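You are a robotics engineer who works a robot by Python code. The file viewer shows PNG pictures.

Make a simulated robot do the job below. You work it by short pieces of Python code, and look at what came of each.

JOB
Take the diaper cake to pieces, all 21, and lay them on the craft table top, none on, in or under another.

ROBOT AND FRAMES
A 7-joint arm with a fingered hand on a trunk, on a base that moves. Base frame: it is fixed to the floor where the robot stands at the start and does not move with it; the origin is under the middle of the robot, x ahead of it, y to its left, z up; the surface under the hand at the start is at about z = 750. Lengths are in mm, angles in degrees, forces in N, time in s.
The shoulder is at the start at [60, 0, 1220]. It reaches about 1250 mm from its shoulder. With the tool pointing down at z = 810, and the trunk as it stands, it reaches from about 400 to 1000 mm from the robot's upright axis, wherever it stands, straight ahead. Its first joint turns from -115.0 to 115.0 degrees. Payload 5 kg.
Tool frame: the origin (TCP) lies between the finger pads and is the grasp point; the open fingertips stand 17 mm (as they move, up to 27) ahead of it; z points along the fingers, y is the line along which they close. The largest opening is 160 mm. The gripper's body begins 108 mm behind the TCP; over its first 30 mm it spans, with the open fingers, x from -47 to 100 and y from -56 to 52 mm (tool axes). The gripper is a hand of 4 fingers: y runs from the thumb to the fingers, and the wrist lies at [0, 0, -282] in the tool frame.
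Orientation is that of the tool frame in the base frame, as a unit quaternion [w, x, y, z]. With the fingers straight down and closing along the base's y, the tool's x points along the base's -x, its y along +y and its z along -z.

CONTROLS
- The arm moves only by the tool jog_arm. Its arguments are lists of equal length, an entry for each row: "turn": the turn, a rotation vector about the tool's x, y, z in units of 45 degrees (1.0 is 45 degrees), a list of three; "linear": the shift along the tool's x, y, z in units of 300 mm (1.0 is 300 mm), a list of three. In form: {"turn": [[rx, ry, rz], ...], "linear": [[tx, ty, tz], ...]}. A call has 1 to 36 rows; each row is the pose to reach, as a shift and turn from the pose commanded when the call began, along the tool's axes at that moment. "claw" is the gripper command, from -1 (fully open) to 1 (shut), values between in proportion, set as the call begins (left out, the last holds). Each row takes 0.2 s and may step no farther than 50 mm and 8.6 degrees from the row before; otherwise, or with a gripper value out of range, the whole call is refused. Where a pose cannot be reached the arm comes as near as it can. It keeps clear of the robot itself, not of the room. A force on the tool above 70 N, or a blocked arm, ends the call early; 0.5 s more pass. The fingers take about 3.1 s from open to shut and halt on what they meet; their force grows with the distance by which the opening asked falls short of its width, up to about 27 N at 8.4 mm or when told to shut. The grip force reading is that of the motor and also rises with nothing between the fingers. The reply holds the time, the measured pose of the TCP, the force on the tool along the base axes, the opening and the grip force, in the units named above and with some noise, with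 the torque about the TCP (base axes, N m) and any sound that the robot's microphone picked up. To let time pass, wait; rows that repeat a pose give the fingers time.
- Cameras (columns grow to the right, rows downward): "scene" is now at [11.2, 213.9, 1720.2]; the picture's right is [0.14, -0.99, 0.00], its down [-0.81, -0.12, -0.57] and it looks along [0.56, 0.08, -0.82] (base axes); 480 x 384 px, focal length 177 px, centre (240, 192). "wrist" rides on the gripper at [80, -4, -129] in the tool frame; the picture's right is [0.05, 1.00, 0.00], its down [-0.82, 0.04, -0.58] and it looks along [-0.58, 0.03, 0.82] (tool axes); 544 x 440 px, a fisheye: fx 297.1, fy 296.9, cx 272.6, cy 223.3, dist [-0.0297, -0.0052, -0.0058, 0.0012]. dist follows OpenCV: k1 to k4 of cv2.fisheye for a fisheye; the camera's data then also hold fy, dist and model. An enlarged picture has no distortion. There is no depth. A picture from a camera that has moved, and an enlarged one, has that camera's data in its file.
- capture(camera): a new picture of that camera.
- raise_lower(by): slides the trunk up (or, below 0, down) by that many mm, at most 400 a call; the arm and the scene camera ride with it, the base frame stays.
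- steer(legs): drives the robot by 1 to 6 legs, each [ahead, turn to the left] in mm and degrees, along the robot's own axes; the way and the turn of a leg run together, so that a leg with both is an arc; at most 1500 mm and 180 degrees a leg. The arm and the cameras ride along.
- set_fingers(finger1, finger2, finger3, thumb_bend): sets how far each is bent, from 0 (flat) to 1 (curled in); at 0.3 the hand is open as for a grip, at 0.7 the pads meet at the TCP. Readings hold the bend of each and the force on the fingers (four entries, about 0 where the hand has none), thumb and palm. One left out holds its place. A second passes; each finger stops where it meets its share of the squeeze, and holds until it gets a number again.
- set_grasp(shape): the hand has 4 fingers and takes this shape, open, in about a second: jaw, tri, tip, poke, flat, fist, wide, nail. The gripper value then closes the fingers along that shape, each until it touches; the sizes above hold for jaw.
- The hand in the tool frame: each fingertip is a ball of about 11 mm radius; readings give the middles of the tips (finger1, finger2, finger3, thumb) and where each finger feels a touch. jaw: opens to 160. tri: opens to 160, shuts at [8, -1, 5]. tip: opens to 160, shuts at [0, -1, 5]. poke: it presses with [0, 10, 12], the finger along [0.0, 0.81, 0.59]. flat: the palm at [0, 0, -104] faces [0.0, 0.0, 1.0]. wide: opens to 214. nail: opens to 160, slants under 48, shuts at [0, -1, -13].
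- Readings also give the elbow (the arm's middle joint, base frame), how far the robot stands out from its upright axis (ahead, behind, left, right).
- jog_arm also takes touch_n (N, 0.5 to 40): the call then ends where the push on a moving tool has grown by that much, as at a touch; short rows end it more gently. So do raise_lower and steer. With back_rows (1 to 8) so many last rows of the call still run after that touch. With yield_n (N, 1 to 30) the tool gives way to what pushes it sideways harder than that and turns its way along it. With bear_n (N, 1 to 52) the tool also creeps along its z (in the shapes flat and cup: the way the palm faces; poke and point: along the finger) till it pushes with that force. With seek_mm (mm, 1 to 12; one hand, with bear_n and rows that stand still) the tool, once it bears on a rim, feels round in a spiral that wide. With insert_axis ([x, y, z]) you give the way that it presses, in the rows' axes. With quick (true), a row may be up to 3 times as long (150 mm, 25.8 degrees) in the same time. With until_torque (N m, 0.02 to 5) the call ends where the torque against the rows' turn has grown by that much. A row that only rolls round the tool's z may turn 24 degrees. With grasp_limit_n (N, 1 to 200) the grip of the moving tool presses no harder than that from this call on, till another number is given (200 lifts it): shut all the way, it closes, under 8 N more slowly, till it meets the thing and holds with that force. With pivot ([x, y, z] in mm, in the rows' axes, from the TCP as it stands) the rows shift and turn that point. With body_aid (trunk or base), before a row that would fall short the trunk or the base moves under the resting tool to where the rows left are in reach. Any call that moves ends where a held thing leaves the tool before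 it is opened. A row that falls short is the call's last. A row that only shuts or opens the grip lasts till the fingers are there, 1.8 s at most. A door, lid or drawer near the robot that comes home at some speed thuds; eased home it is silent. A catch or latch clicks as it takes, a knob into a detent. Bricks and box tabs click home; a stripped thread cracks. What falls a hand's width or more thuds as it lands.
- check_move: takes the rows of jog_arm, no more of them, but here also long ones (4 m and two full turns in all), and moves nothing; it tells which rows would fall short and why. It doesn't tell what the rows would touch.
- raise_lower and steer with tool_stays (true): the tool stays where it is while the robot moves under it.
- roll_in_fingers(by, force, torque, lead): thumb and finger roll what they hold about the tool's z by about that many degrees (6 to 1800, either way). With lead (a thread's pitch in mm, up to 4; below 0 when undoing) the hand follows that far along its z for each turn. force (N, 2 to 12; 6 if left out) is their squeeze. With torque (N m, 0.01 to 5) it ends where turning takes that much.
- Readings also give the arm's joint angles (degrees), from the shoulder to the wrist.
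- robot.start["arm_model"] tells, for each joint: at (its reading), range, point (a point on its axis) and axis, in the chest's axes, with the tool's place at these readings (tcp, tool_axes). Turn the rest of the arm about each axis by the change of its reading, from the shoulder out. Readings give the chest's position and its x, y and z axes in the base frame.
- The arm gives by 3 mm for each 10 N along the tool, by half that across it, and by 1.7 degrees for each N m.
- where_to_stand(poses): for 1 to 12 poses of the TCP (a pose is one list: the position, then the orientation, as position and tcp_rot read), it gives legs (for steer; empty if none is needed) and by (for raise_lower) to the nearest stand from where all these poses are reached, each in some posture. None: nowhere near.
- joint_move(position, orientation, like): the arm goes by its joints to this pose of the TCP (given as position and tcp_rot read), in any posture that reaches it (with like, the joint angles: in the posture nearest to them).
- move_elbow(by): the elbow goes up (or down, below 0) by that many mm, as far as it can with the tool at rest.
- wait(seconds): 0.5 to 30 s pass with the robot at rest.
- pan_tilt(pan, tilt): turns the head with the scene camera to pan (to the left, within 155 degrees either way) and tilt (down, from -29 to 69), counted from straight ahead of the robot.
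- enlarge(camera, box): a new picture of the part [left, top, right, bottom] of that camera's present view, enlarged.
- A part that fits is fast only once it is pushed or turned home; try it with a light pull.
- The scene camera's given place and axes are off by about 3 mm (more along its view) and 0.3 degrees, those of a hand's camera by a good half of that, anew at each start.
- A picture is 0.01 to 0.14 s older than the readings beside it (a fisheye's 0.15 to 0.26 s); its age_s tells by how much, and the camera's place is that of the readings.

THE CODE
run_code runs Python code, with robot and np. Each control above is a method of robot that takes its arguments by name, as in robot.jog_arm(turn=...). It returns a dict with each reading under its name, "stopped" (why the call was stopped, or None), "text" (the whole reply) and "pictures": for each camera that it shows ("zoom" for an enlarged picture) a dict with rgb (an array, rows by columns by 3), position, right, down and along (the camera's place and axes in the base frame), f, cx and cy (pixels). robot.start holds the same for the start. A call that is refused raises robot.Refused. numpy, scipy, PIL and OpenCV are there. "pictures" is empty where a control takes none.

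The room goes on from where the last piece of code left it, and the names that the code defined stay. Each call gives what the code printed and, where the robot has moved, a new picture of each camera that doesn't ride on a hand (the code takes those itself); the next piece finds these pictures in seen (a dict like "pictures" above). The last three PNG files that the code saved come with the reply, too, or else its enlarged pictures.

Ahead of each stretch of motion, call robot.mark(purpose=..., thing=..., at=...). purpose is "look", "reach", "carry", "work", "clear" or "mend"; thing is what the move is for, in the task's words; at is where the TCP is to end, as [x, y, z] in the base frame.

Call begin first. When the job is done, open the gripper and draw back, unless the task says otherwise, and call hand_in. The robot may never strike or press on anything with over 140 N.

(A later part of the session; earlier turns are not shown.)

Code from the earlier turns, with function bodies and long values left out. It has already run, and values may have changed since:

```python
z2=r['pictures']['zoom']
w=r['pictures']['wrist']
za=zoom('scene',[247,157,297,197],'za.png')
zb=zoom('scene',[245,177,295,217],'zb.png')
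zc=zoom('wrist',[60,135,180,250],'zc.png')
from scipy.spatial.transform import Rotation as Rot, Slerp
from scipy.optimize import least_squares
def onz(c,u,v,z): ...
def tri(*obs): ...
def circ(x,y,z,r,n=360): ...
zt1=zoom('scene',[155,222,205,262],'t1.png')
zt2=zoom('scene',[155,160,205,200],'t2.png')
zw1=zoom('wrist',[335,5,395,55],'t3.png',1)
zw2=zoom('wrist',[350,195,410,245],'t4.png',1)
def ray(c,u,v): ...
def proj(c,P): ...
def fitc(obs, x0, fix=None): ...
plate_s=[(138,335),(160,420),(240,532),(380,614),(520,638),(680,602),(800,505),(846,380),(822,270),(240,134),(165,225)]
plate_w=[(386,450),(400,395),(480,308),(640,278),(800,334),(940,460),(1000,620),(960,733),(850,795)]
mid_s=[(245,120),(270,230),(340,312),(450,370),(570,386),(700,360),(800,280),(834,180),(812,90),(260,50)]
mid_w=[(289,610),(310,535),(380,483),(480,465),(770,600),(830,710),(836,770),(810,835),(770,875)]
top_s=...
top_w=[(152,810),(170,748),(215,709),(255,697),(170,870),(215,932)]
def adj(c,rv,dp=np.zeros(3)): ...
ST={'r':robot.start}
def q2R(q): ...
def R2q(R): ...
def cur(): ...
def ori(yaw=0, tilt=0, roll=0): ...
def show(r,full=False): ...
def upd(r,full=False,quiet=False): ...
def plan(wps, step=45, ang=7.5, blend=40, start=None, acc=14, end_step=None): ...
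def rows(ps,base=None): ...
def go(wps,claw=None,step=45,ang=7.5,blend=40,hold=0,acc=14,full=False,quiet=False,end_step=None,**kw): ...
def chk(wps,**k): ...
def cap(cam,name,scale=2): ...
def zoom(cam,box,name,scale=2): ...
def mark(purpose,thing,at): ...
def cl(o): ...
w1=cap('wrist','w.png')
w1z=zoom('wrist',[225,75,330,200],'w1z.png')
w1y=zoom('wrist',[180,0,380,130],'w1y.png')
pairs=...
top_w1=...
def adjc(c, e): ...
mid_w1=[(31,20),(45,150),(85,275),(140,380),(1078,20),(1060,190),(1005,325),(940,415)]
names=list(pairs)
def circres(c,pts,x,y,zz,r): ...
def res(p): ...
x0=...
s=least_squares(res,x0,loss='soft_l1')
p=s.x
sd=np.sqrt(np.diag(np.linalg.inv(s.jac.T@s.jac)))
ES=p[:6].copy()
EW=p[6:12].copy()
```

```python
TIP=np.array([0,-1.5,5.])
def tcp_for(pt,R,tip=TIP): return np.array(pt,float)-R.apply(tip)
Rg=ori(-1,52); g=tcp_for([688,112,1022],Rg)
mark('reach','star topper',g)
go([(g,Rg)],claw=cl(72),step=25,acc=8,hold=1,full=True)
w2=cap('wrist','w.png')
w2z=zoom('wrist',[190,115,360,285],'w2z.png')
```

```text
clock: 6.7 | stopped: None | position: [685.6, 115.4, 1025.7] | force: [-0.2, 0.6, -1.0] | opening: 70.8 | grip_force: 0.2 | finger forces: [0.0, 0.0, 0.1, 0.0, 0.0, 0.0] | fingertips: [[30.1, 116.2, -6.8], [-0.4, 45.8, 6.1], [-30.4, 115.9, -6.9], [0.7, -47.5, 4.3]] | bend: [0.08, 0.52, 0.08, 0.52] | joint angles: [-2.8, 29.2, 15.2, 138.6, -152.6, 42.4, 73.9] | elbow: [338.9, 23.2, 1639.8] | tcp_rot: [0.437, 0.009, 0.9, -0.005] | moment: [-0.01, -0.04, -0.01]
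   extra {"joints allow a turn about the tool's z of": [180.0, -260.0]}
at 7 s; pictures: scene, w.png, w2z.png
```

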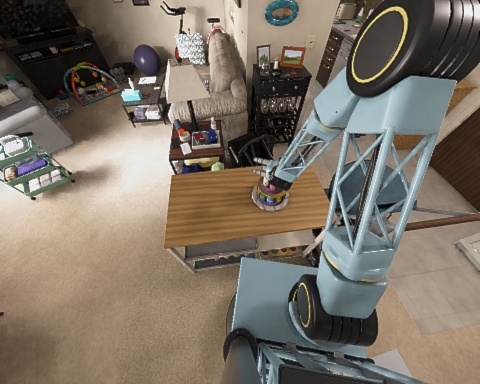

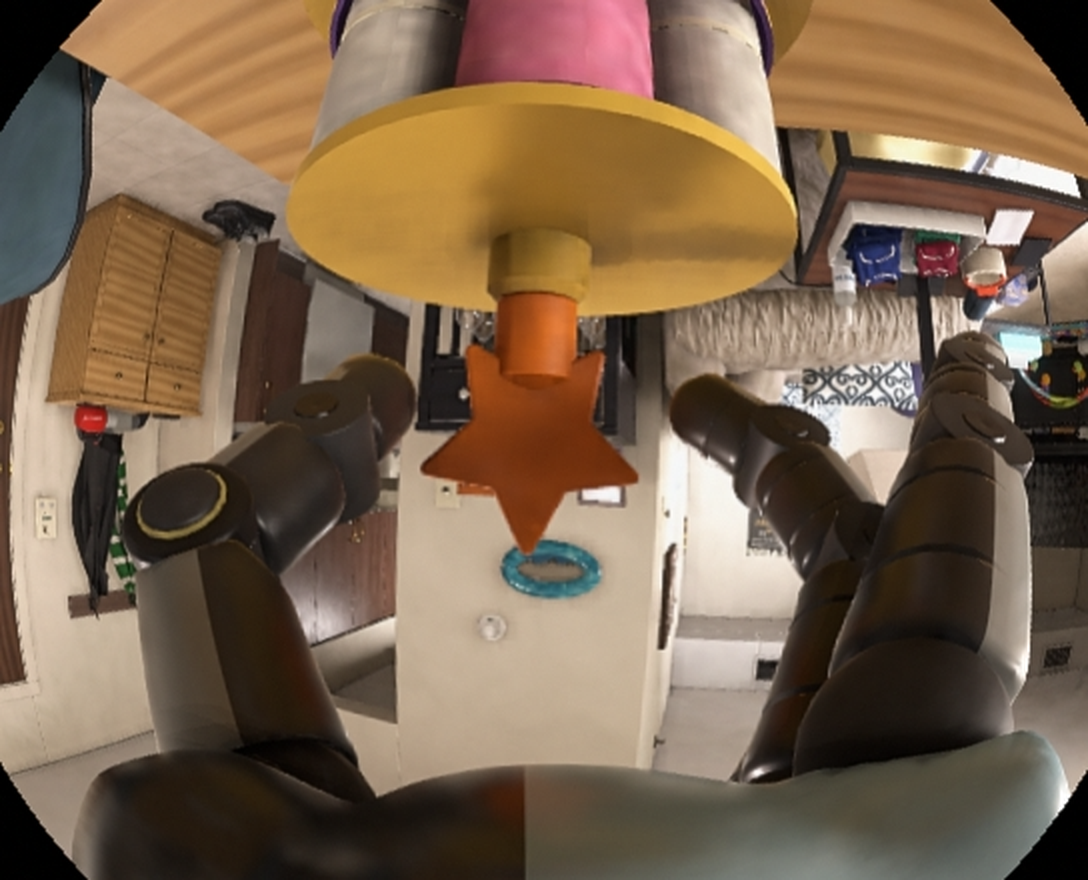

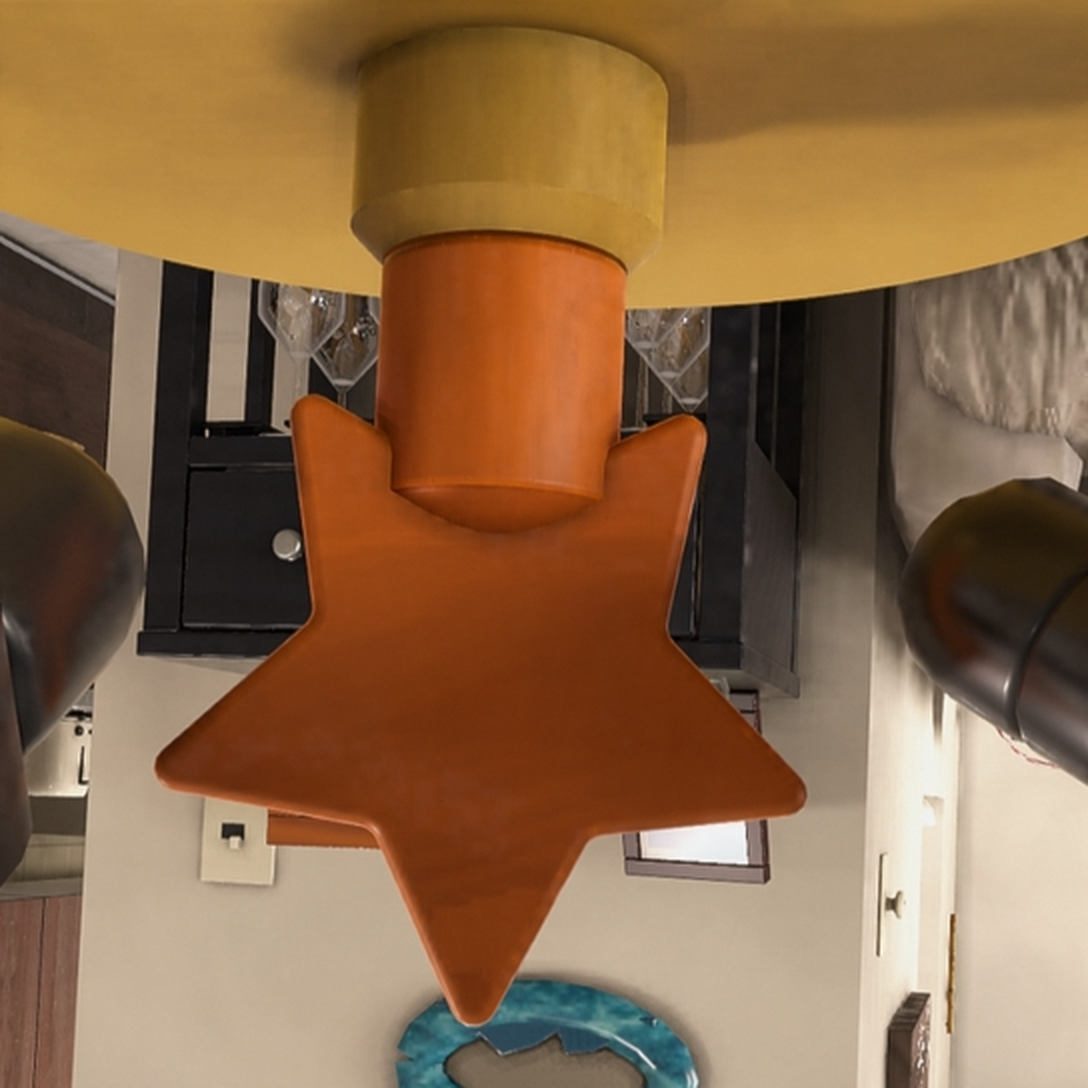

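```python
p2={'top':(472,1020),'L(+y)':(803,796),'R(-y)':(158,766),'legL':(698,420),'legR':(303,398),'notchL':(667,637),'notchR':(315,613),'upL':(590,833),'upR':(374,824)}
for k in p2: print(k,tri((w1z,*pairs[k][1]),(w2z,*p2[k])), tri((adjc(w1z,EW),*pairs[k][1]),(adjc(w2z,EW),*p2[k]))[0])
top_w2=[(287,218),(310,170),(380,130),(460,110),(560,104),(660,118),(740,150),(795,215),(770,265),(690,300),(600,314),(470,309),(380,290),(310,255)]
print(fitc([(w2,top_w2),(w1y,top_w1)],[686,110,975,70]))
r=robot.capture(camera='wrist'); print(r.keys()); print(r['text'])
p,R=cur(); print(p+R.apply(ST['r']['fingertips']))
```

```text
top (array([ 681. ,  111.8, 1062.2]), [0.4, 0.4]) [ 680.   111.3 1061.5]
L(+y) (array([ 678.8,  138.7, 1042.4]), [0.1, 0.1]) [ 677.6  138.2 1041.8]
R(-y) (array([ 679.1,   85.1, 1042.2]), [0.1, 0.1]) [ 678.    84.7 1041.4]
legL (array([ 678. ,  128.6, 1011.4]), [0.2, 0.2]) [ 676.6  128.2 1010.9]
legR (array([ 679.3,   95.4, 1010.7]), [0.2, 0.2]) [ 678.2   95.  1010. ]
notchL (array([ 676.7,  126.5, 1029.8]), [0.4, 0.4]) [ 675.5  126.  1029.2]
notchR (array([ 678. ,   97.6, 1029. ]), [0.0, 0.0]) [ 676.9   97.3 1028.3]
upL (array([ 675.8,  120.7, 1046.1]), [0.4, 0.4]) [ 674.7  120.2 1045.4]
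upR (array([ 677.3,  103.4, 1046.2]), [0.1, 0.1]) [ 676.3  103.  1045.5]
(array([688. , 111.4, 979.4,  69.2]), 1.12)
dict_keys(['stopped', 'text', 'taken', 'pictures'])
taken
[[ 664.   232.  1006.1]
 [ 691.6  161.1 1022.2]
 [ 701.4  231.  1053.7]
 [ 687.6   67.8 1022.5]]
at 7 s; pictures: none, as the robot has not moved
```

```python
Rg=ori(0.5,52); g=tcp_for([686.3,112,1024],Rg,[0,-1,5])
mark('reach','star topper',g)
p,R=cur()
r=upd(robot.jog_arm(**rows([(g,Rg)]*8),claw=1,grasp_limit_n=12),True)
w3=cap('wrist','w.png')
```

```text
clock: 9.5 | stopped: None | position: [680.8, 112.1, 1025.9] | force: [-1.0, 1.1, -3.7] | opening: 27.8 | grip_force: 9.4 | finger forces: [0.1, 6.4, 0.0, 0.0, 6.0, 0.1] | fingertips: [[29.5, 101.8, 2.1], [0.0, 22.3, 5.9], [-29.4, 101.8, 1.1], [-0.7, -27.5, 3.8]] | bend: [0.2, 0.64, 0.21, 0.62] | joint angles: [-1.2, 28.9, 15.7, 139.6, -156.3, 42.8, 74.9] | elbow: [339.4, 15.8, 1637.9] | tcp_rot: [0.439, -0.006, 0.898, 0.003] | moment: [0.03, 0.04, 0.03]
   extra {'mean force': [-0.04, 0.05, -0.28], 'touch': [None, [-4.2, 15.8, 1.2], None, [-6.1, -21.7, -2.7]], "joints allow a turn about the tool's z of": [180.0, -260.0]}
at 10 s; pictures: scene, w.png
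```

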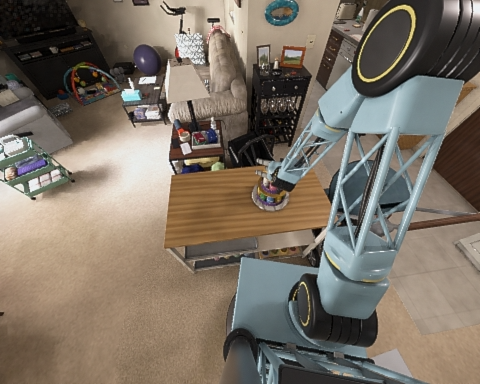

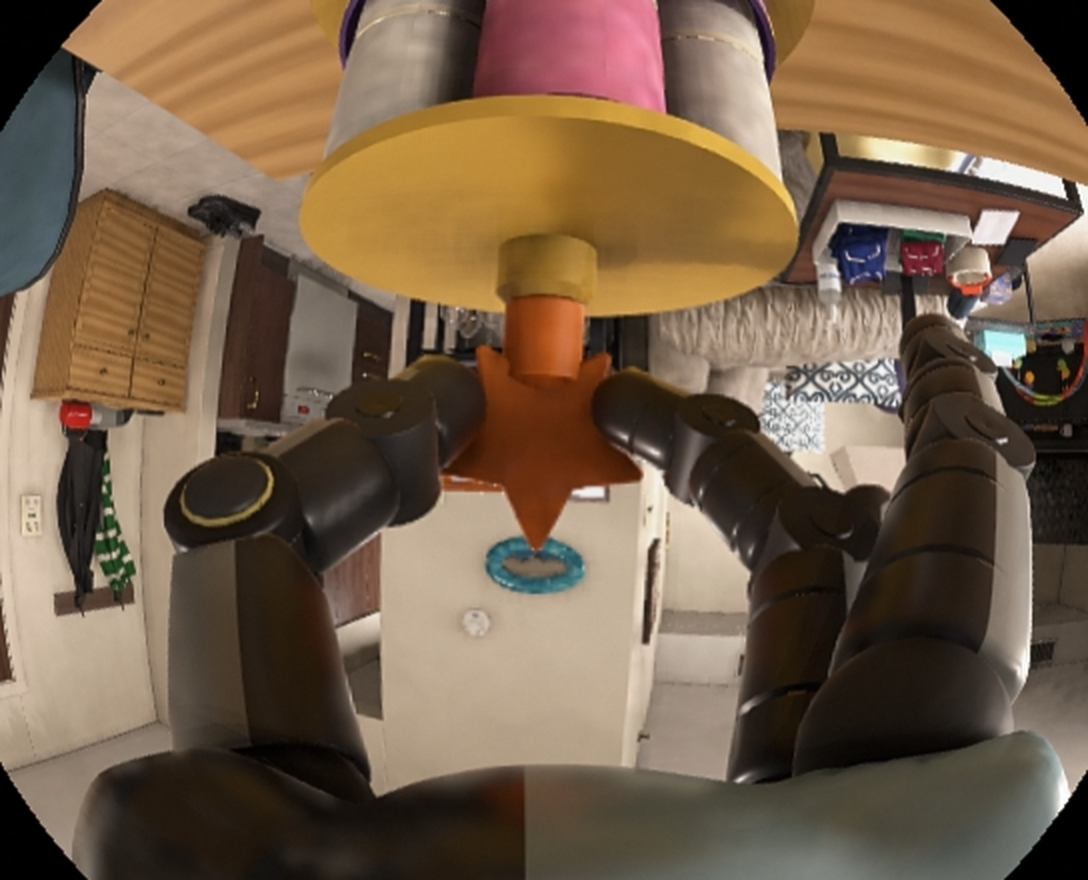

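```python
p,R=cur()
mark('work','star topper: pull it out of the top board',p+[0,0,35])
go([(p+[0,0,35],R)],step=8,acc=4,hold=1,full=True)
w4=cap('wrist','w.png')
```

```text
clock: 11.8 | stopped: None | position: [680.9, 111.3, 1062.0] | force: [0.3, 0.5, 0.2] | opening: 20.2 | grip_force: 5.6 | finger forces: [0.0, 2.8, 0.0, 0.0, 2.7, 0.0] | fingertips: [[29.3, 96.9, 2.0], [-0.3, 16.6, 4.3], [-29.7, 96.6, 3.6], [0.1, -23.2, 3.2]] | bend: [0.25, 0.68, 0.25, 0.64] | joint angles: [-1.0, 23.8, 16.0, 139.8, -154.0, 38.2, 73.1] | elbow: [300.4, 16.6, 1661.6] | tcp_rot: [0.44, -0.005, 0.898, 0.002] | moment: [0.01, -0.01, -0.02]
   extra {'touch': [None, [-1.8, 8.5, 6.0], None, [-3.6, -12.6, 3.6]], "joints allow a turn about the tool's z of": [180.0, -260.0], 'heard': 'pop'}
at 12 s; pictures: scene, w.png
```

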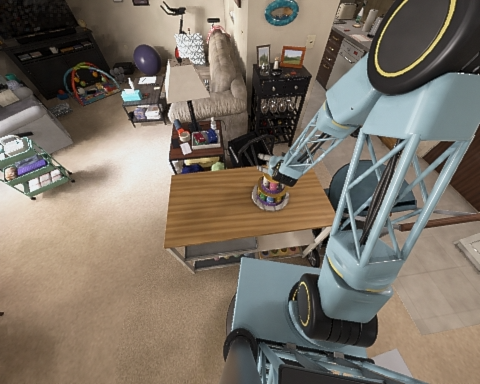

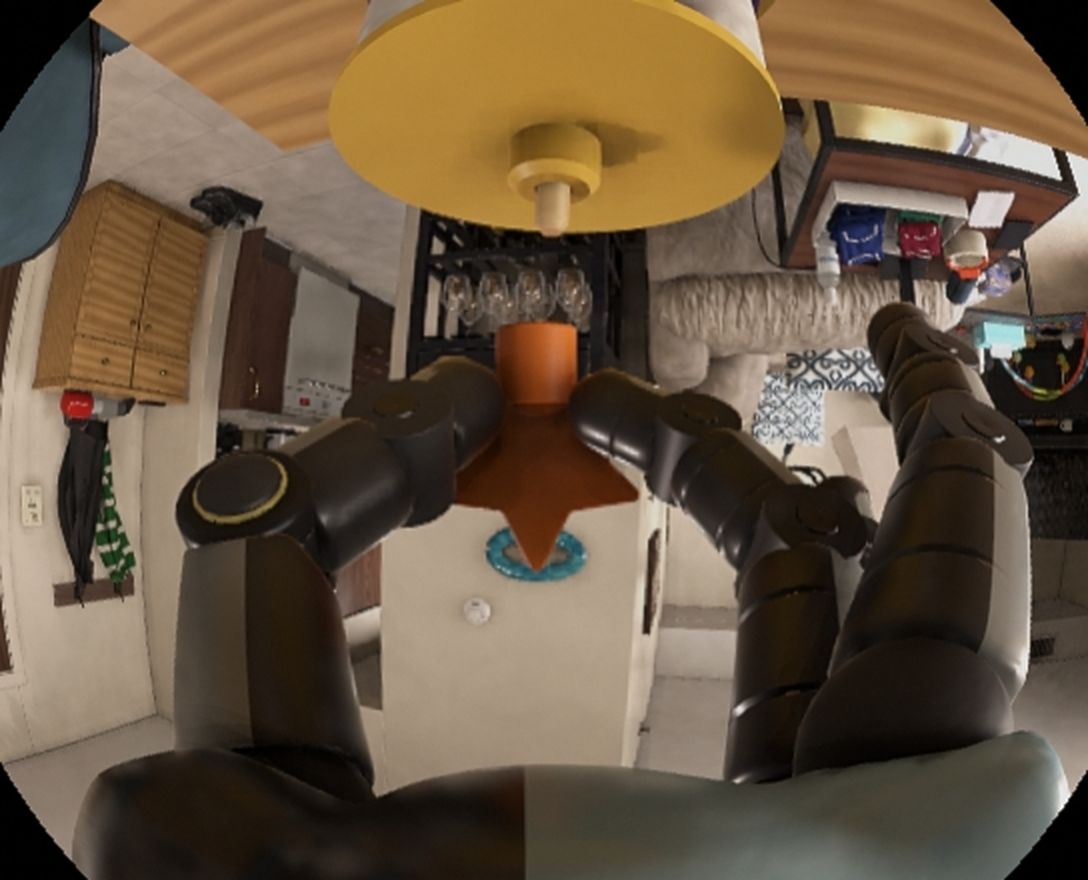

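```python
w4z=zoom('wrist',[190,130,360,300],'w2z.png')
w4y=zoom('wrist',[230,50,320,130],'w4y.png')
s4=zoom('scene',[255,150,305,190],'s.png')
```

```text
at 12 s; pictures: w2z.png, w4y.png, s.png
```

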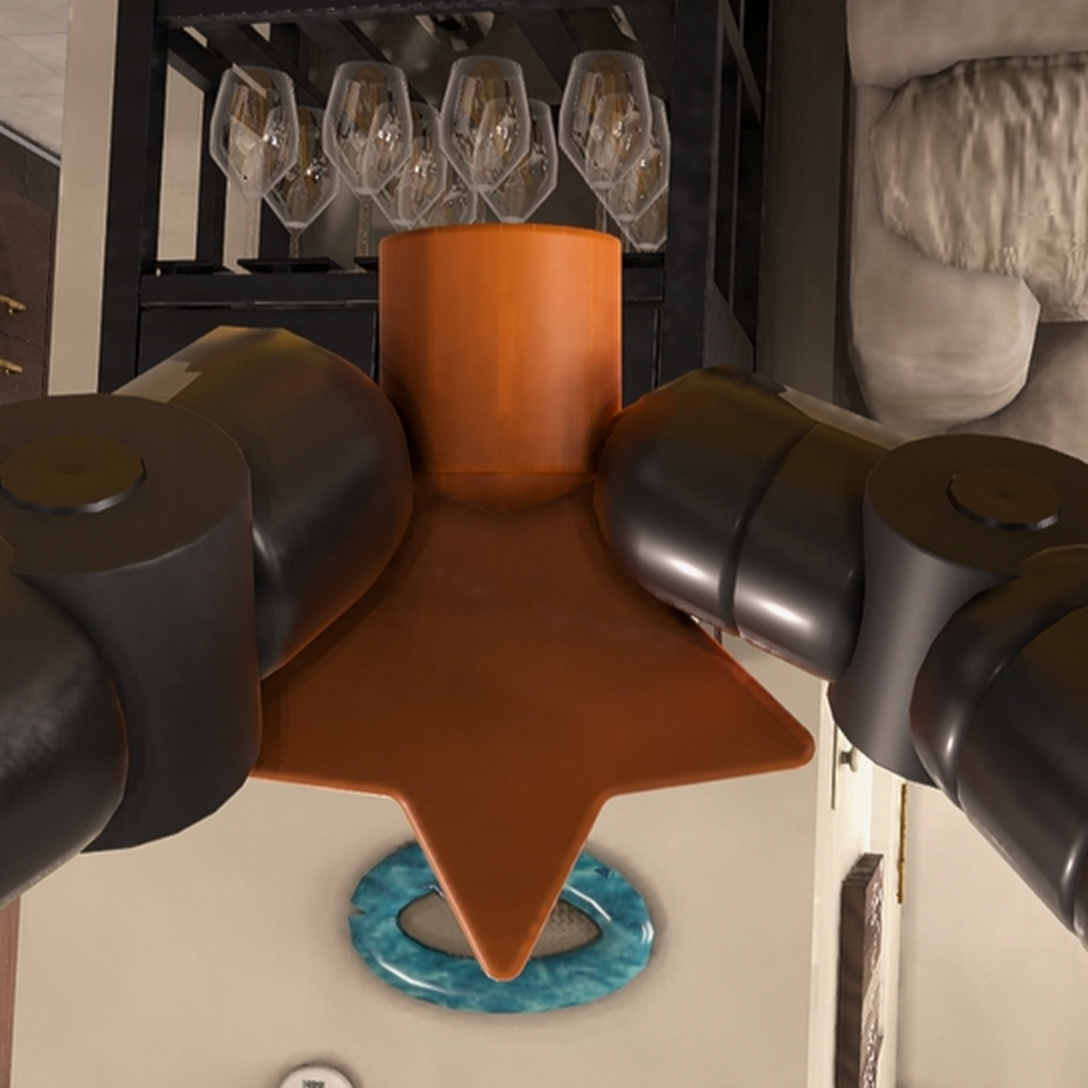

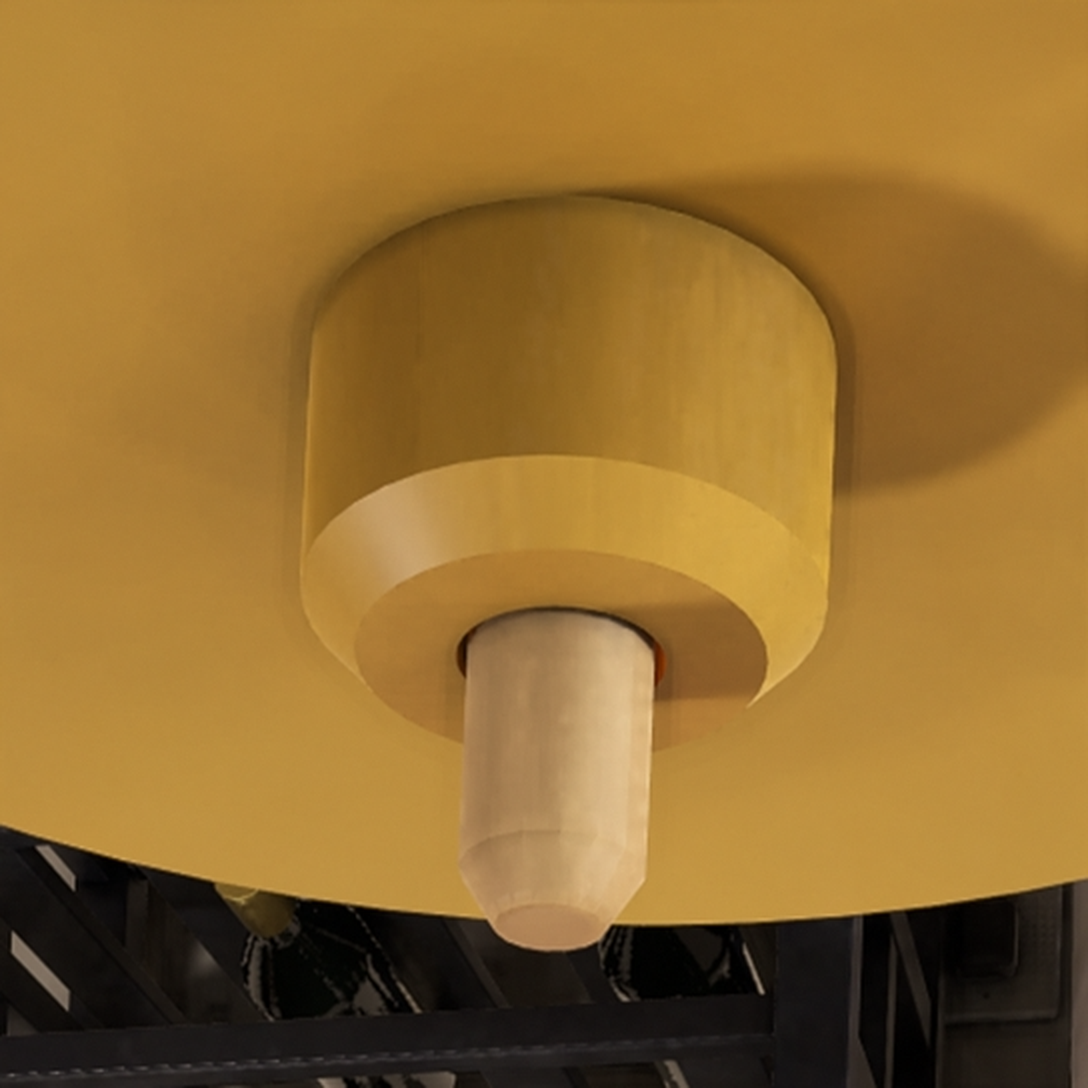

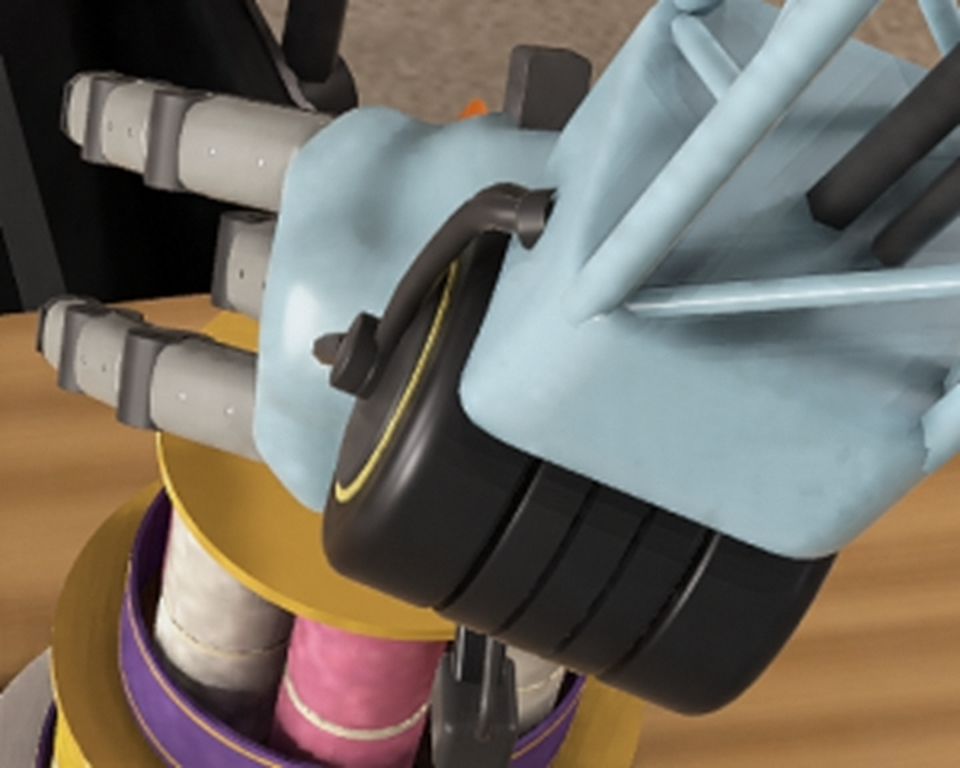

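```python
SC=lambda c:adjc(c,ES)
WC=lambda c:adjc(c,EW)
print('corner A',tri((SC(zt1),82*2,246*2),(WC(zw1),232,271)))
print('corner far right',tri((SC(z2),390,56),(WC(w1),307,165)), tri((SC(z2),390,56),(WC(w4),283,151)))
for zt in (745,750,755):
    print(zt,onz(SC(zt1),82*2,246*2,zt),onz(WC(zw1),232,271,zt),onz(SC(zt2),(702-544)*2,146*2,zt),onz(WC(zw2),285,280,zt),onz(SC(z2),390,56,zt),onz(WC(w1),307,165,zt),onz(WC(w),20,148,zt))
# star model from w2z
c2=WC(w2z)
def onx(c,u,v,x):
    o,d=ray(c,u,v); return o+d*(x-o[0])/d[0]
M={k:onx(c2,*p2[k],681) for k in ['top','L(+y)','upL','upR']}
M['st']=onx(c2,497,487,677.5); M['sb']=onx(c2,503,232,677.5); M['sbl']=onx(c2,383,262,687); M['sbr']=onx(c2,626,272,687)
O={'top':(502,976),'L(+y)':(810,750),'upL':(607,796),'upR':(402,795),'st':(502,472),'sb':(502,225),'sbl':(380,243),'sbr':(622,240)}
print({k:v.round(1).tolist() for k,v in M.items()})
c4=WC(w4z); piv=np.array([687,112,1020.])
def res(q):
    R=Rot.from_rotvec(np.radians(q[:3])); return np.concatenate([proj(c4,R.apply(M[k]-piv)+piv+q[3:])[0]-O[k] for k in O])
s=least_squares(res,[0,10,0,0,0,40]); print(s.x,s.fun)
p,R=cur(); print('tips',p+R.apply(ST['r']['fingertips']))
Rs=Rot.from_rotvec(np.radians(s.x[:3])); print('pivot',piv+s.x[3:])
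star_R=R.inv()*Rs; star_p=R.inv().apply(piv+s.x[3:]-p); print(star_p)
```

```text
corner A (array([258.6, 679.7, 748.2]), [1.6, 1.6])
corner far right (array([1059.6, -174. ,  742. ]), [1.2, 1.2]) (array([1062.6, -174.6,  739.9]), [1.8, 1.8])
745 [260.1 679.6 745. ] [257.6 682.1 745. ] [770.  828.1 745. ] [771.6 830.8 745. ] [1055.4 -173.6  745. ] [1055.6 -170.9  745. ] [ 541.9 -311.2  745. ]
750 [258.8 677.2 750. ] [258.1 680.7 750. ] [766.1 824.9 750. ] [768.2 828.2 750. ] [1050.1 -171.6  750. ] [1047.2 -166.9  750. ] [ 540.3 -305.2  750. ]
755 [257.5 674.9 755. ] [258.6 679.2 755. ] [762.3 821.8 755. ] [764.9 825.7 755. ] [1044.8 -169.7  755. ] [1038.9 -163.   755. ] [ 538.7 -299.2  755. ]
{'top': [681.0, 111.8, 1061.7], 'L(+y)': [681.0, 139.0, 1041.7], 'upL': [681.0, 121.0, 1045.6], 'upR': [681.0, 102.8, 1045.6], 'st': [677.5, 112.0, 1017.1], 'sb': [677.5, 111.5, 995.4], 'sbl': [687.0, 100.8, 995.6], 'sbr': [687.0, 122.6, 995.5]}
[-2.5  4.1  1.9  3.1 -2.1 41.1] [ 1.1 -0.8 -1.5  1.7  0.1 -0.5 -0.2  1.   2.5  1.1 -2.8 -3.2  2.5 -0.7
 -1.7  1.4]
tips [[ 663.5  208.  1037.5]
 [ 684.3  127.9 1059.6]
 [ 700.9  208.1 1083.2]
 [ 683.6   88.1 1060. ]]
pivot [ 690.1  109.9 1061.1]
[-4.9 -1.5  7.8]
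at 12 s; pictures: none, as the robot has not moved
```

```python
ZT=748.
TA=np.array([259,680.]); TU=np.array([0.275,-0.9614]); TV=np.array([0.9614,0.275])
def T(u,v): return TA+u*TU+v*TV
def hand_pts(r=None,tips=None):
    tips=np.array(tips if tips is not None else (r or ST['r'])['fingertips'],float); S=[]
    for x in(-35,0,35):
        for y in(-40,0,40):
            for z in(-120,-160): S.append([x,y,z,18])
    for z in(-190,-230,-282): S.append([0,0,z,55])
    S+= [[80,-4,-129,24],[60,0,-150,22]]
    for i,t in enumerate(tips):
        sg=-1 if i==3 else 1
        k=np.array([t[0],sg*45,-108.]); m=np.array([t[0],sg*min(abs(t[1])+35,max(abs(t[1])-15,85)),-45.])
        for a in np.linspace(0,1,4): S.append(list(k+(m-k)*a)+[14])
        for a in np.linspace(0.25,1,4): S.append(list(m+(t-m)*a)+[12 if a<1 else 11])
    return np.array(S)
OBS={'plate':(688,112,120,748,767),'lower':(688,112,95,767,872),'upper':(688,112,76,872,979),'dowel':(688,112,14,979,1015)}
def clear(ps,tips=None,skip=(),extra=None,table=True):
    H=hand_pts(tips=tips); 
    if extra is not None: H=np.vstack([H,extra])
    out={}
    for i,(p,R) in enumerate(ps):
        X=p+R.apply(H[:,:3])
        for k,(x,y,r,z0,z1) in OBS.items():
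            if k in skip: continue
            dr=np.hypot(X[:,0]-x,X[:,1]-y)-r; dz=np.maximum(X[:,2]-z1,z0-X[:,2])
            d=np.where((dr>0)&(dz>0),np.hypot(dr,dz),np.maximum(dr,dz))-H[:,3]
            if k not in out or d.min()<out[k][0]: out[k]=(round(float(d.min())),i,int(d.argmin()))
        if table:
            d=X[:,2]-H[:,3]-ZT
            if 'table' not in out or d.min()<out['table'][0]: out['table']=(round(float(d.min())),i,int(d.argmin()))
    return {k:v for k,v in out.items() if v[0]<40}
Rp=Rot.from_euler('x',6,degrees=True)*ori(0,-30)
xy=T(875,80); print(xy)
p,R=cur()
pl=np.r_[xy,ZT+22+14]
wps=[([655,-10,1080],ori(0,33)),(np.r_[xy+[10,0],900],ori(0,-12)),(pl,Rp)]
ps=plan(wps,step=35,ang=6,blend=90,acc=8); print(len(ps),clear(ps,extra=[[-5,-1,8,40]]))
c=chk(wps,step=35,ang=6,blend=90,acc=8)
```

```text
[ 576.5 -139.2]
18 {'upper': (14, 8, 46), 'dowel': (7, 0, 55), 'table': (-13, 17, 55)}
18 every row is in reach
fingertips at the last pose, as now bent (base frame): [[548.0, -42.0, 807.0], [573.0, -121.0, 782.0], [600.0, -39.0, 778.0], [574.0, -160.0, 780.0]]
at 12 s; pictures: scene
```

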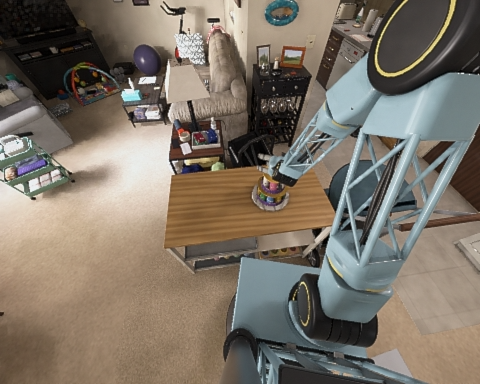

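```python
wps=[([640,-85,1095],ori(0,30)),(np.r_[xy+[5,-8],900],ori(0,-15)),(pl,Rp)]
ps=plan(wps,step=35,ang=6,blend=90,acc=8); print(len(ps),clear(ps,extra=[[-5,-1,8,30]]))
mark('carry','star topper',np.r_[xy,ZT+22])
go(wps,step=35,ang=6,blend=90,acc=8,full=True)
w5=cap('wrist','w.png')
```

```text
20 {'dowel': (17, 0, 55), 'table': (-3, 19, 55)}
clock: 16.2 | stopped: None | position: [574.3, -137.4, 786.5] | force: [0.0, -0.3, -0.6] | opening: 16.7 | grip_force: 5.1 | finger forces: [0.1, 4.5, 0.1, 0.0, 4.3, 0.1] | fingertips: [[29.9, 98.4, 3.2], [0.0, 14.1, 5.7], [-29.5, 97.3, 3.7], [-0.4, -21.6, 3.9]] | bend: [0.24, 0.68, 0.25, 0.65] | joint angles: [-12.6, 67.7, -36.5, 97.0, -143.3, -62.0, 45.6] | elbow: [530.3, 79.8, 1375.3] | tcp_rot: [-0.258, -0.016, 0.965, 0.052] | moment: [0.03, 0.05, 0.0]
   extra {'touch': [None, [-1.0, 8.4, 7.3], None, [-1.2, -13.0, 5.3]], "joints allow a turn about the tool's z of": [150.0, -230.0]}
at 16 s; pictures: scene, w.png
```

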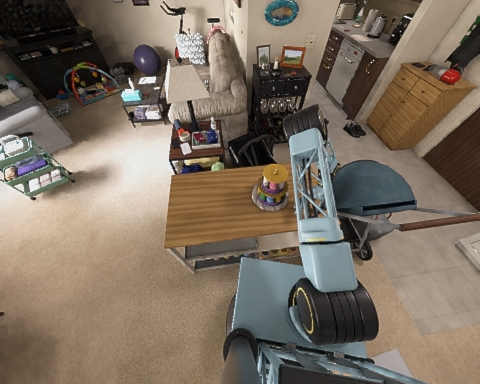

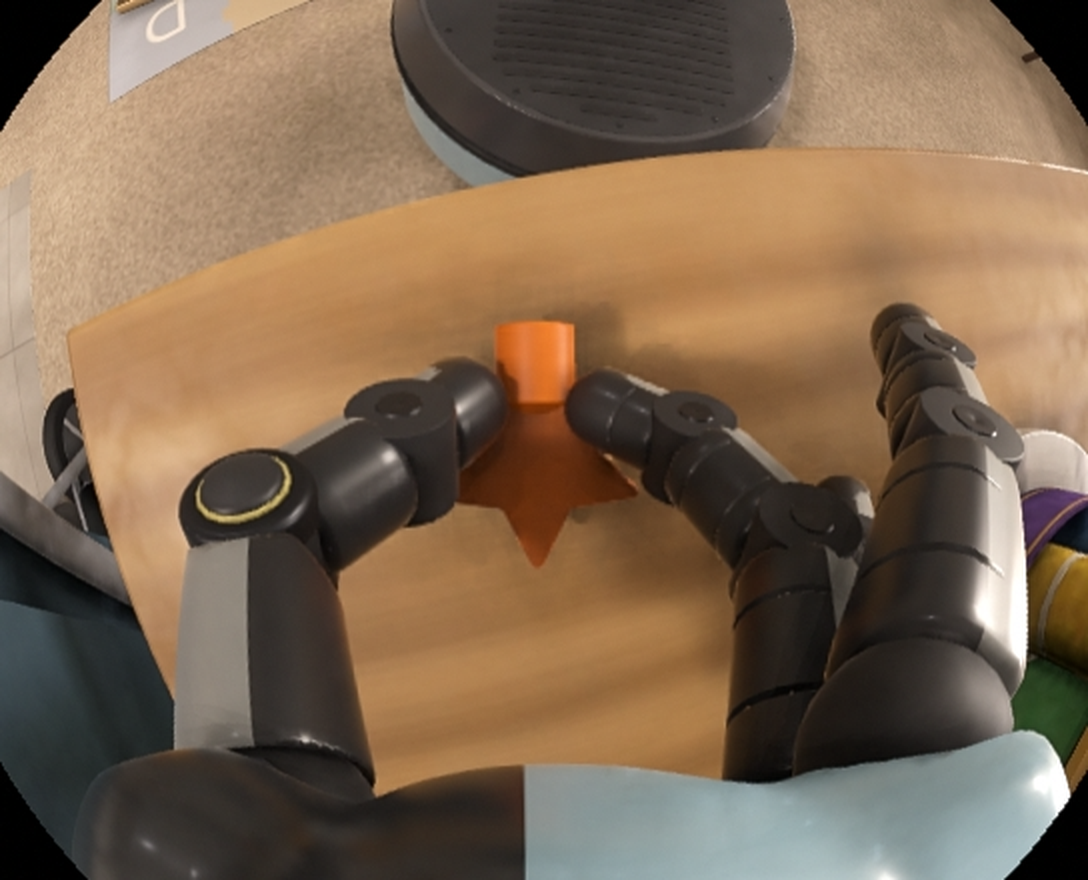

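```python
p,R=cur()
ps=[(p+[0,0,-3*i],R) for i in range(1,10)]
r=upd(robot.jog_arm(**rows(ps),touch_n=2),True)
w5=cap('wrist','w.png')
```

```text
clock: 17.9 | stopped: stopped in row 6: the force on the tool changed by as much as was asked; the commanded pose now lies on the row's line, as far along as the tool got | position: [576.3, -137.1, 772.3] | force: [0.2, 0.6, 1.5] | opening: 17.4 | grip_force: 7.3 | finger forces: [0.0, 5.9, 0.1, 0.0, 5.9, 0.0] | fingertips: [[30.2, 95.7, 4.0], [0.0, 14.1, 5.7], [-30.3, 95.0, 3.9], [0.1, -22.1, 3.2]] | bend: [0.25, 0.68, 0.26, 0.65] | joint angles: [-12.3, 69.0, -36.1, 96.0, -142.7, -61.5, 45.6] | elbow: [530.8, 77.0, 1366.7] | tcp_rot: [-0.258, -0.016, 0.965, 0.051] | moment: [0.0, 0.01, -0.02]
   extra {'touch': [None, [-0.8, 7.9, 7.7], None, [-1.8, -12.9, 7.2]], "joints allow a turn about the tool's z of": [140.0, -230.0], 'stopped in row 6': "the force on the tool changed by as much as was asked; the commanded pose now lies on the row's line, as far along as the tool got"}
at 18 s; pictures: scene, w.png
```

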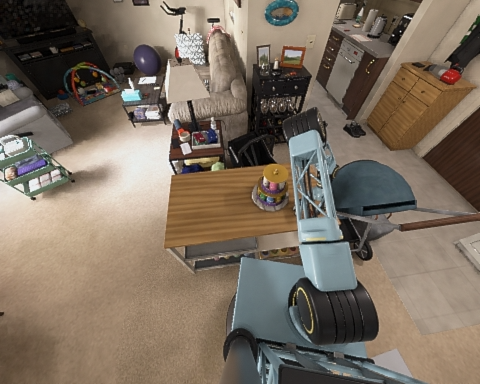

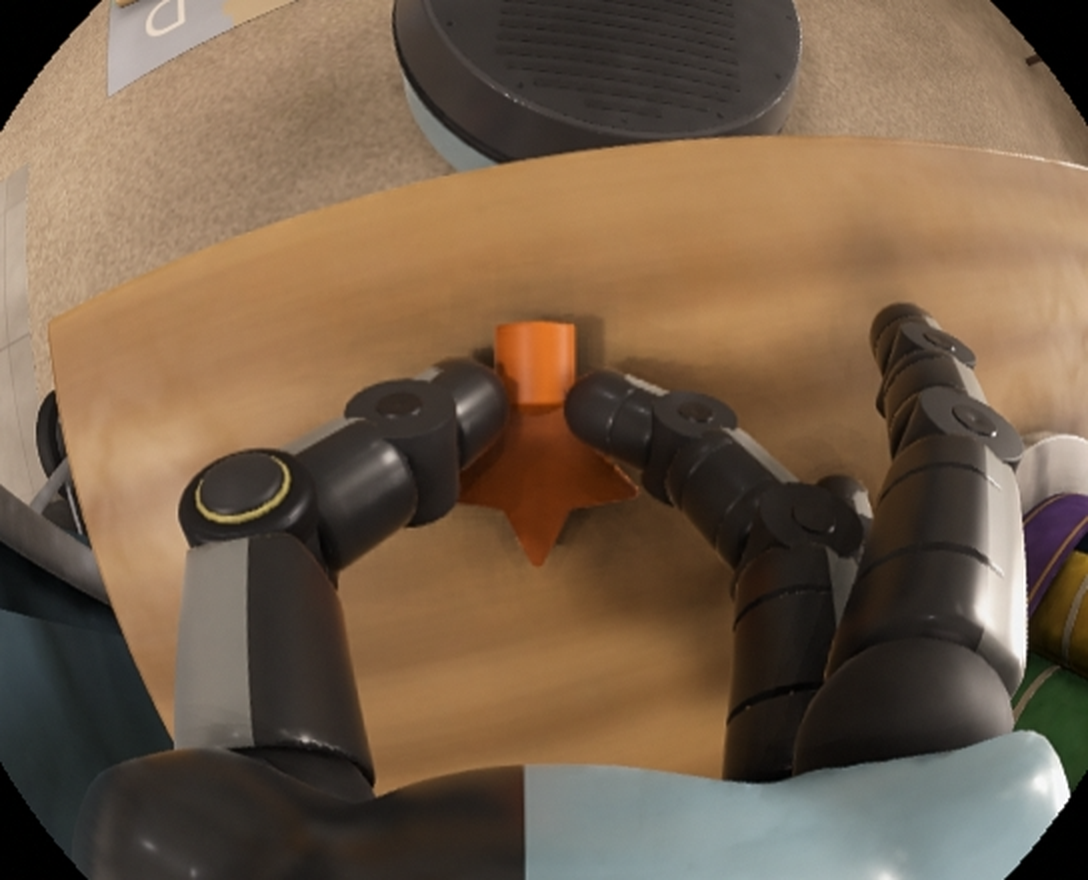

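```python
ZT=750.
def gof(ps,claw=None,full=False,quiet=False,**kw):
    assert len(ps)<=36,len(ps)
    if claw is not None: kw['claw']=float(claw)
    return upd(robot.jog_arm(**rows(ps),**kw),full,quiet)
def show(r,full=False):
    keys=['clock','position','force','opening','grip_force','finger forces']+(['fingertips','joint angles','elbow','tcp_rot','moment'] if full else ['joint angles'])
    print(' | '.join(f"{k}: {r.get(k)}" for k in keys))
    known=set(robot.start.keys())
    ex={k:v for k,v in r.items() if k not in known and not k.startswith('joints allow') and not k.startswith('stopped in')}
    if r.get('stopped'): ex['STOP']=r['stopped'][:110]
    if ex: print('   extra',ex)
p,R=cur()
mark('clear','star topper',p+[0,0,60])
gof([(p,R)]*3,claw=cl(54),grasp_limit_n=200)
p,R=cur()
Rg=ori(0,0); pre=np.array([688,113,1050.])
wps=[(p+[5,-5,150],ori(0,-20)),([640,-70,1075],ori(0,-5)),(pre,Rg)]
ps=plan(wps,blend=90); print(len(ps),clear(ps))
mark('reach','top cake board',pre)
gof(ps+[ps[-1]],full=True)
w6=cap('wrist','w.png')
s6=zoom('scene',[240,150,345,234],'s.png')
```

```text
clock: 21.4 | position: [575.6, -137.3, 773.9] | force: [-0.3, -1.0, 4.6] | opening: 54.1 | grip_force: 0.0 | finger forces: [0.0, 0.0, 0.1, 0.0, 4.8, 0.1] | joint angles: [-12.6, 68.9, -36.4, 96.3, -142.8, -61.4, 45.8]
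   extra {'mean force': [0.36, -0.4, 4.5], 'touch': [None, None, None, [-8.3, -45.4, 18.9]]}
14 {'plate': (31, 0, 46), 'upper': (31, 5, 46), 'dowel': (21, 11, 38), 'table': (19, 0, 54)}
clock: 24.9 | position: [688.0, 108.1, 1052.0] | force: [-0.4, -0.1, -1.1] | opening: 54.1 | grip_force: 0.1 | finger forces: [0.1, 0.0, 0.0, 0.1, 0.0, 0.0] | fingertips: [[29.9, 125.4, -15.7], [0.7, 37.5, 7.4], [-30.1, 123.6, -15.4], [-0.2, -39.7, 4.0]] | joint angles: [-46.1, 39.6, -49.5, 106.0, -141.9, -52.7, 69.1] | elbow: [319.9, 223.8, 1588.3] | tcp_rot: [0.0, 0.005, 1.0, 0.004] | moment: [0.01, 0.02, 0.01]
at 25 s; pictures: scene, w.png, s.png
```

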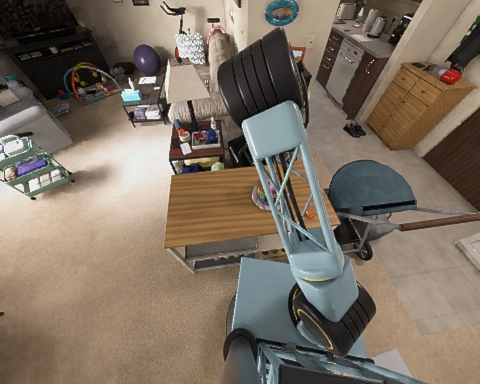

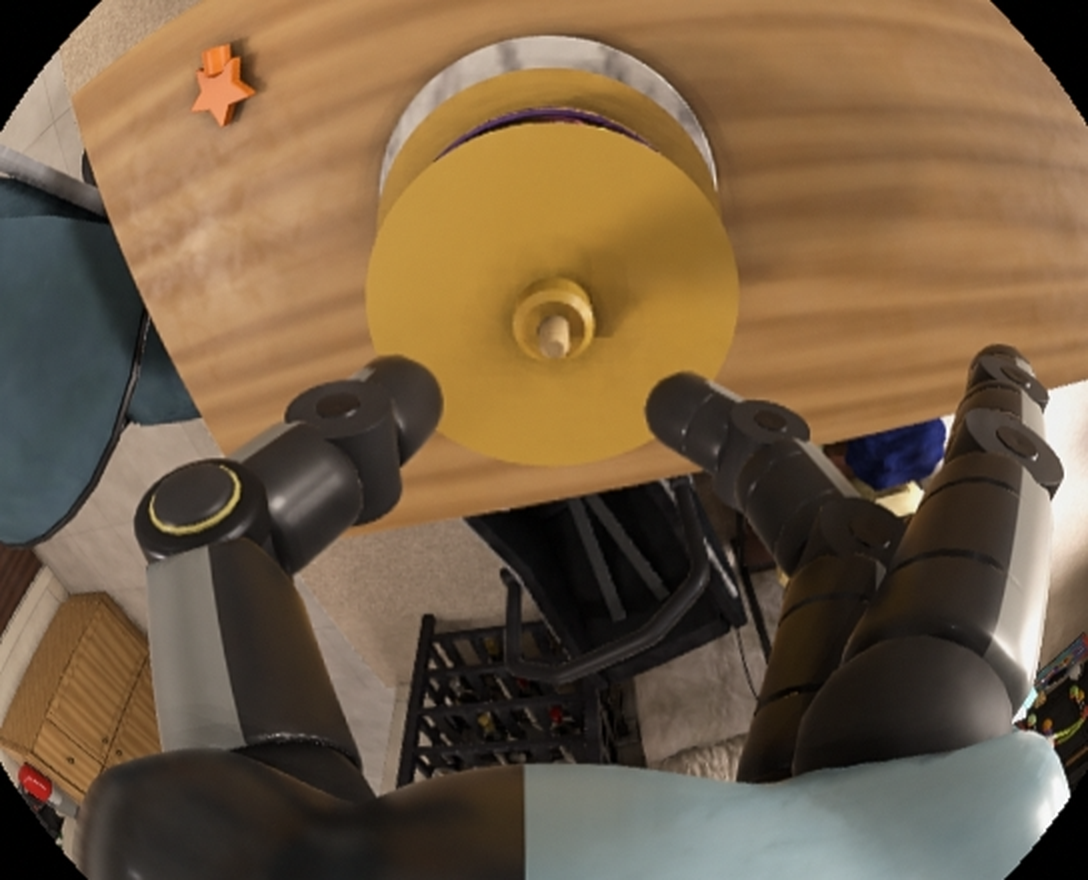

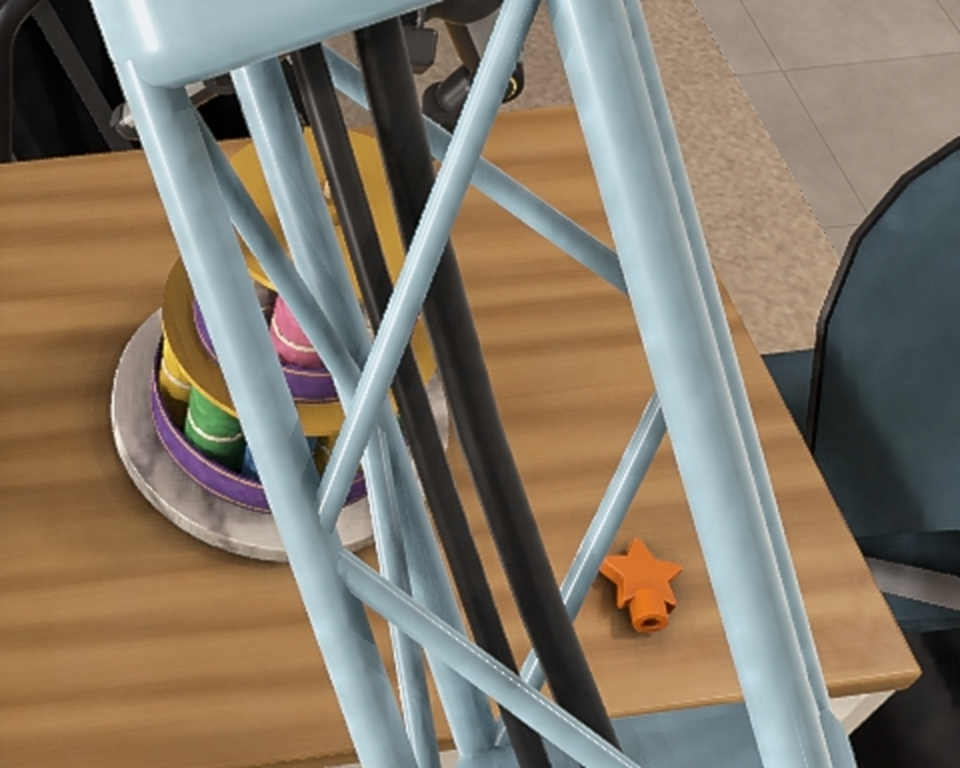

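```python
CMD={'p':cur()[0].copy(),'R':cur()[1]}
def cmd(): return CMD['p'].copy(),CMD['R']
_plan=plan
def plan(wps,step=45,ang=7.5,blend=40,start=None,acc=14,end_step=None): return _plan(wps,step,ang,blend,start or cmd(),acc,end_step)
def gof(ps,claw=None,full=False,quiet=False,sync=0.3,**kw):
    assert len(ps)<=36,len(ps)
    if claw is not None: kw['claw']=float(claw)
    p0,Ra=cmd()
    r=upd(robot.jog_arm(**rows(ps,(p0,Ra)),**kw),full,quiet)
    pm,Rm=cur()
    if r.get('stopped'):
        X=np.array([p0]+[q[0] for q in ps]); best=None
        for i in range(len(ps)):
            d=X[i+1]-X[i]; t=np.clip((pm-X[i])@d/max(d@d,1e-9),0,1); q=X[i]+t*d; e=np.linalg.norm(q-pm)
            if best is None or e<best[0]: best=(e,q,ps[i][1])
        CMD['p'],CMD['R']=best[1],best[2]
        if best[0]>5: CMD['p'],CMD['R']=pm,Rm
    else:
        CMD['p'],CMD['R']=np.array(ps[-1][0],float),ps[-1][1]
        e=pm-CMD['p']; er=(Rm*CMD['R'].inv())
        if np.linalg.norm(e)>3.5 or np.degrees(er.magnitude())>1: print('   OFF',e,np.degrees(er.as_rotvec()))
        if np.linalg.norm(r['force'])<2.5 and sync:
            CMD['p']=CMD['p']+sync*e; CMD['R']=Rot.from_rotvec(sync*er.as_rotvec())*CMD['R']
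    return r
def chk(ps):
    if len(ps)>36: ps=[ps[int(i)] for i in np.linspace(0,len(ps)-1,36)]
    r=robot.check_move(**rows(ps,cmd())); print(len(ps),r['text'].split('\nfingertips')[0]); return r
top_w6=[(367,290),(385,210),(440,157),(550,123),(660,152),(720,215),(738,295),(715,375),(620,456),(555,466),(480,451)]
print(fitc([(WC(w6),top_w6),(WC(w1y),top_w1),(WC(w2),top_w2)],[686,110,975,70]))
print(fitc([(w6,top_w6),(w1y,top_w1),(w2,top_w2)],[686,110,975,70]))
print('dowel top',tri((w6,555,348),(w4y,549,927)),tri((WC(w6),555,348),(WC(w4y),549,927)))
print('hub top',fitc([(w4y,[(355,650),(400,582),(480,555),(560,549),(660,566),(735,605),(767,665),(750,705),(375,695),(440,737)]),(w6,[(523,332),(554,303),(585,332),(554,362)])],[688,112,995,10]))
```

```text
(array([687.8, 111.3, 978.3,  69.6]), 1.1)
(array([688.5, 111.7, 979.2,  69.5]), 1.09)
dowel top (array([ 689.3,  112.3, 1008. ]), [0.4, 0.4]) (array([ 688.7,  111.9, 1007.2]), [0.4, 0.4])
hub top (array([690.9, 112.2, 992.8,  11.1]), 0.29)
at 25 s; pictures: none, as the robot has not moved
```

```python
Rg=ori(0,0); g=np.array([688.5,113.3,997.])
mark('reach','top cake board',g)
gof(plan([(g+[0,0,7],Rg)],step=25,acc=10),claw=cl(44))
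p,R=cmd()
r=gof([(p+[0,0,-2*i],R) for i in range(1,7)],touch_n=2,full=True)
w7=cap('wrist','w.png')
```

```text
clock: 26.1 | position: [692.1, 114.1, 1001.8] | force: [0.0, 0.4, 0.0] | opening: 44.3 | grip_force: 0.1 | finger forces: [0.0, 0.0, 0.1, 0.0, 0.1, 0.1] | joint angles: [-44.6, 43.5, -46.7, 106.4, -138.7, -49.1, 66.5]
   OFF [ 3.6  0.8 -2.2] [-0.2  0.3  0.3]
clock: 27.7 | position: [691.6, 114.8, 996.4] | force: [0.7, 0.2, 1.5] | opening: 44.4 | grip_force: 0.1 | finger forces: [0.0, 0.7, 0.0, 0.0, 0.0, 0.1] | fingertips: [[30.4, 123.8, -15.3], [0.6, 31.5, 6.2], [-30.1, 124.9, -14.5], [-0.3, -35.5, 3.8]] | joint angles: [-44.5, 43.8, -46.4, 106.4, -138.2, -48.7, 66.3] | elbow: [346.4, 234.6, 1558.9] | tcp_rot: [-0.003, -0.003, 1.0, -0.001] | moment: [0.05, -0.01, 0.04]
   extra {'touch': [None, [-1.4, 31.0, 17.8], None, None], 'STOP': 'stopped in row 6: the force on the tool changed by as much as was asked; the commanded pose now lies on the ro'}
at 28 s; pictures: scene, w.png
```

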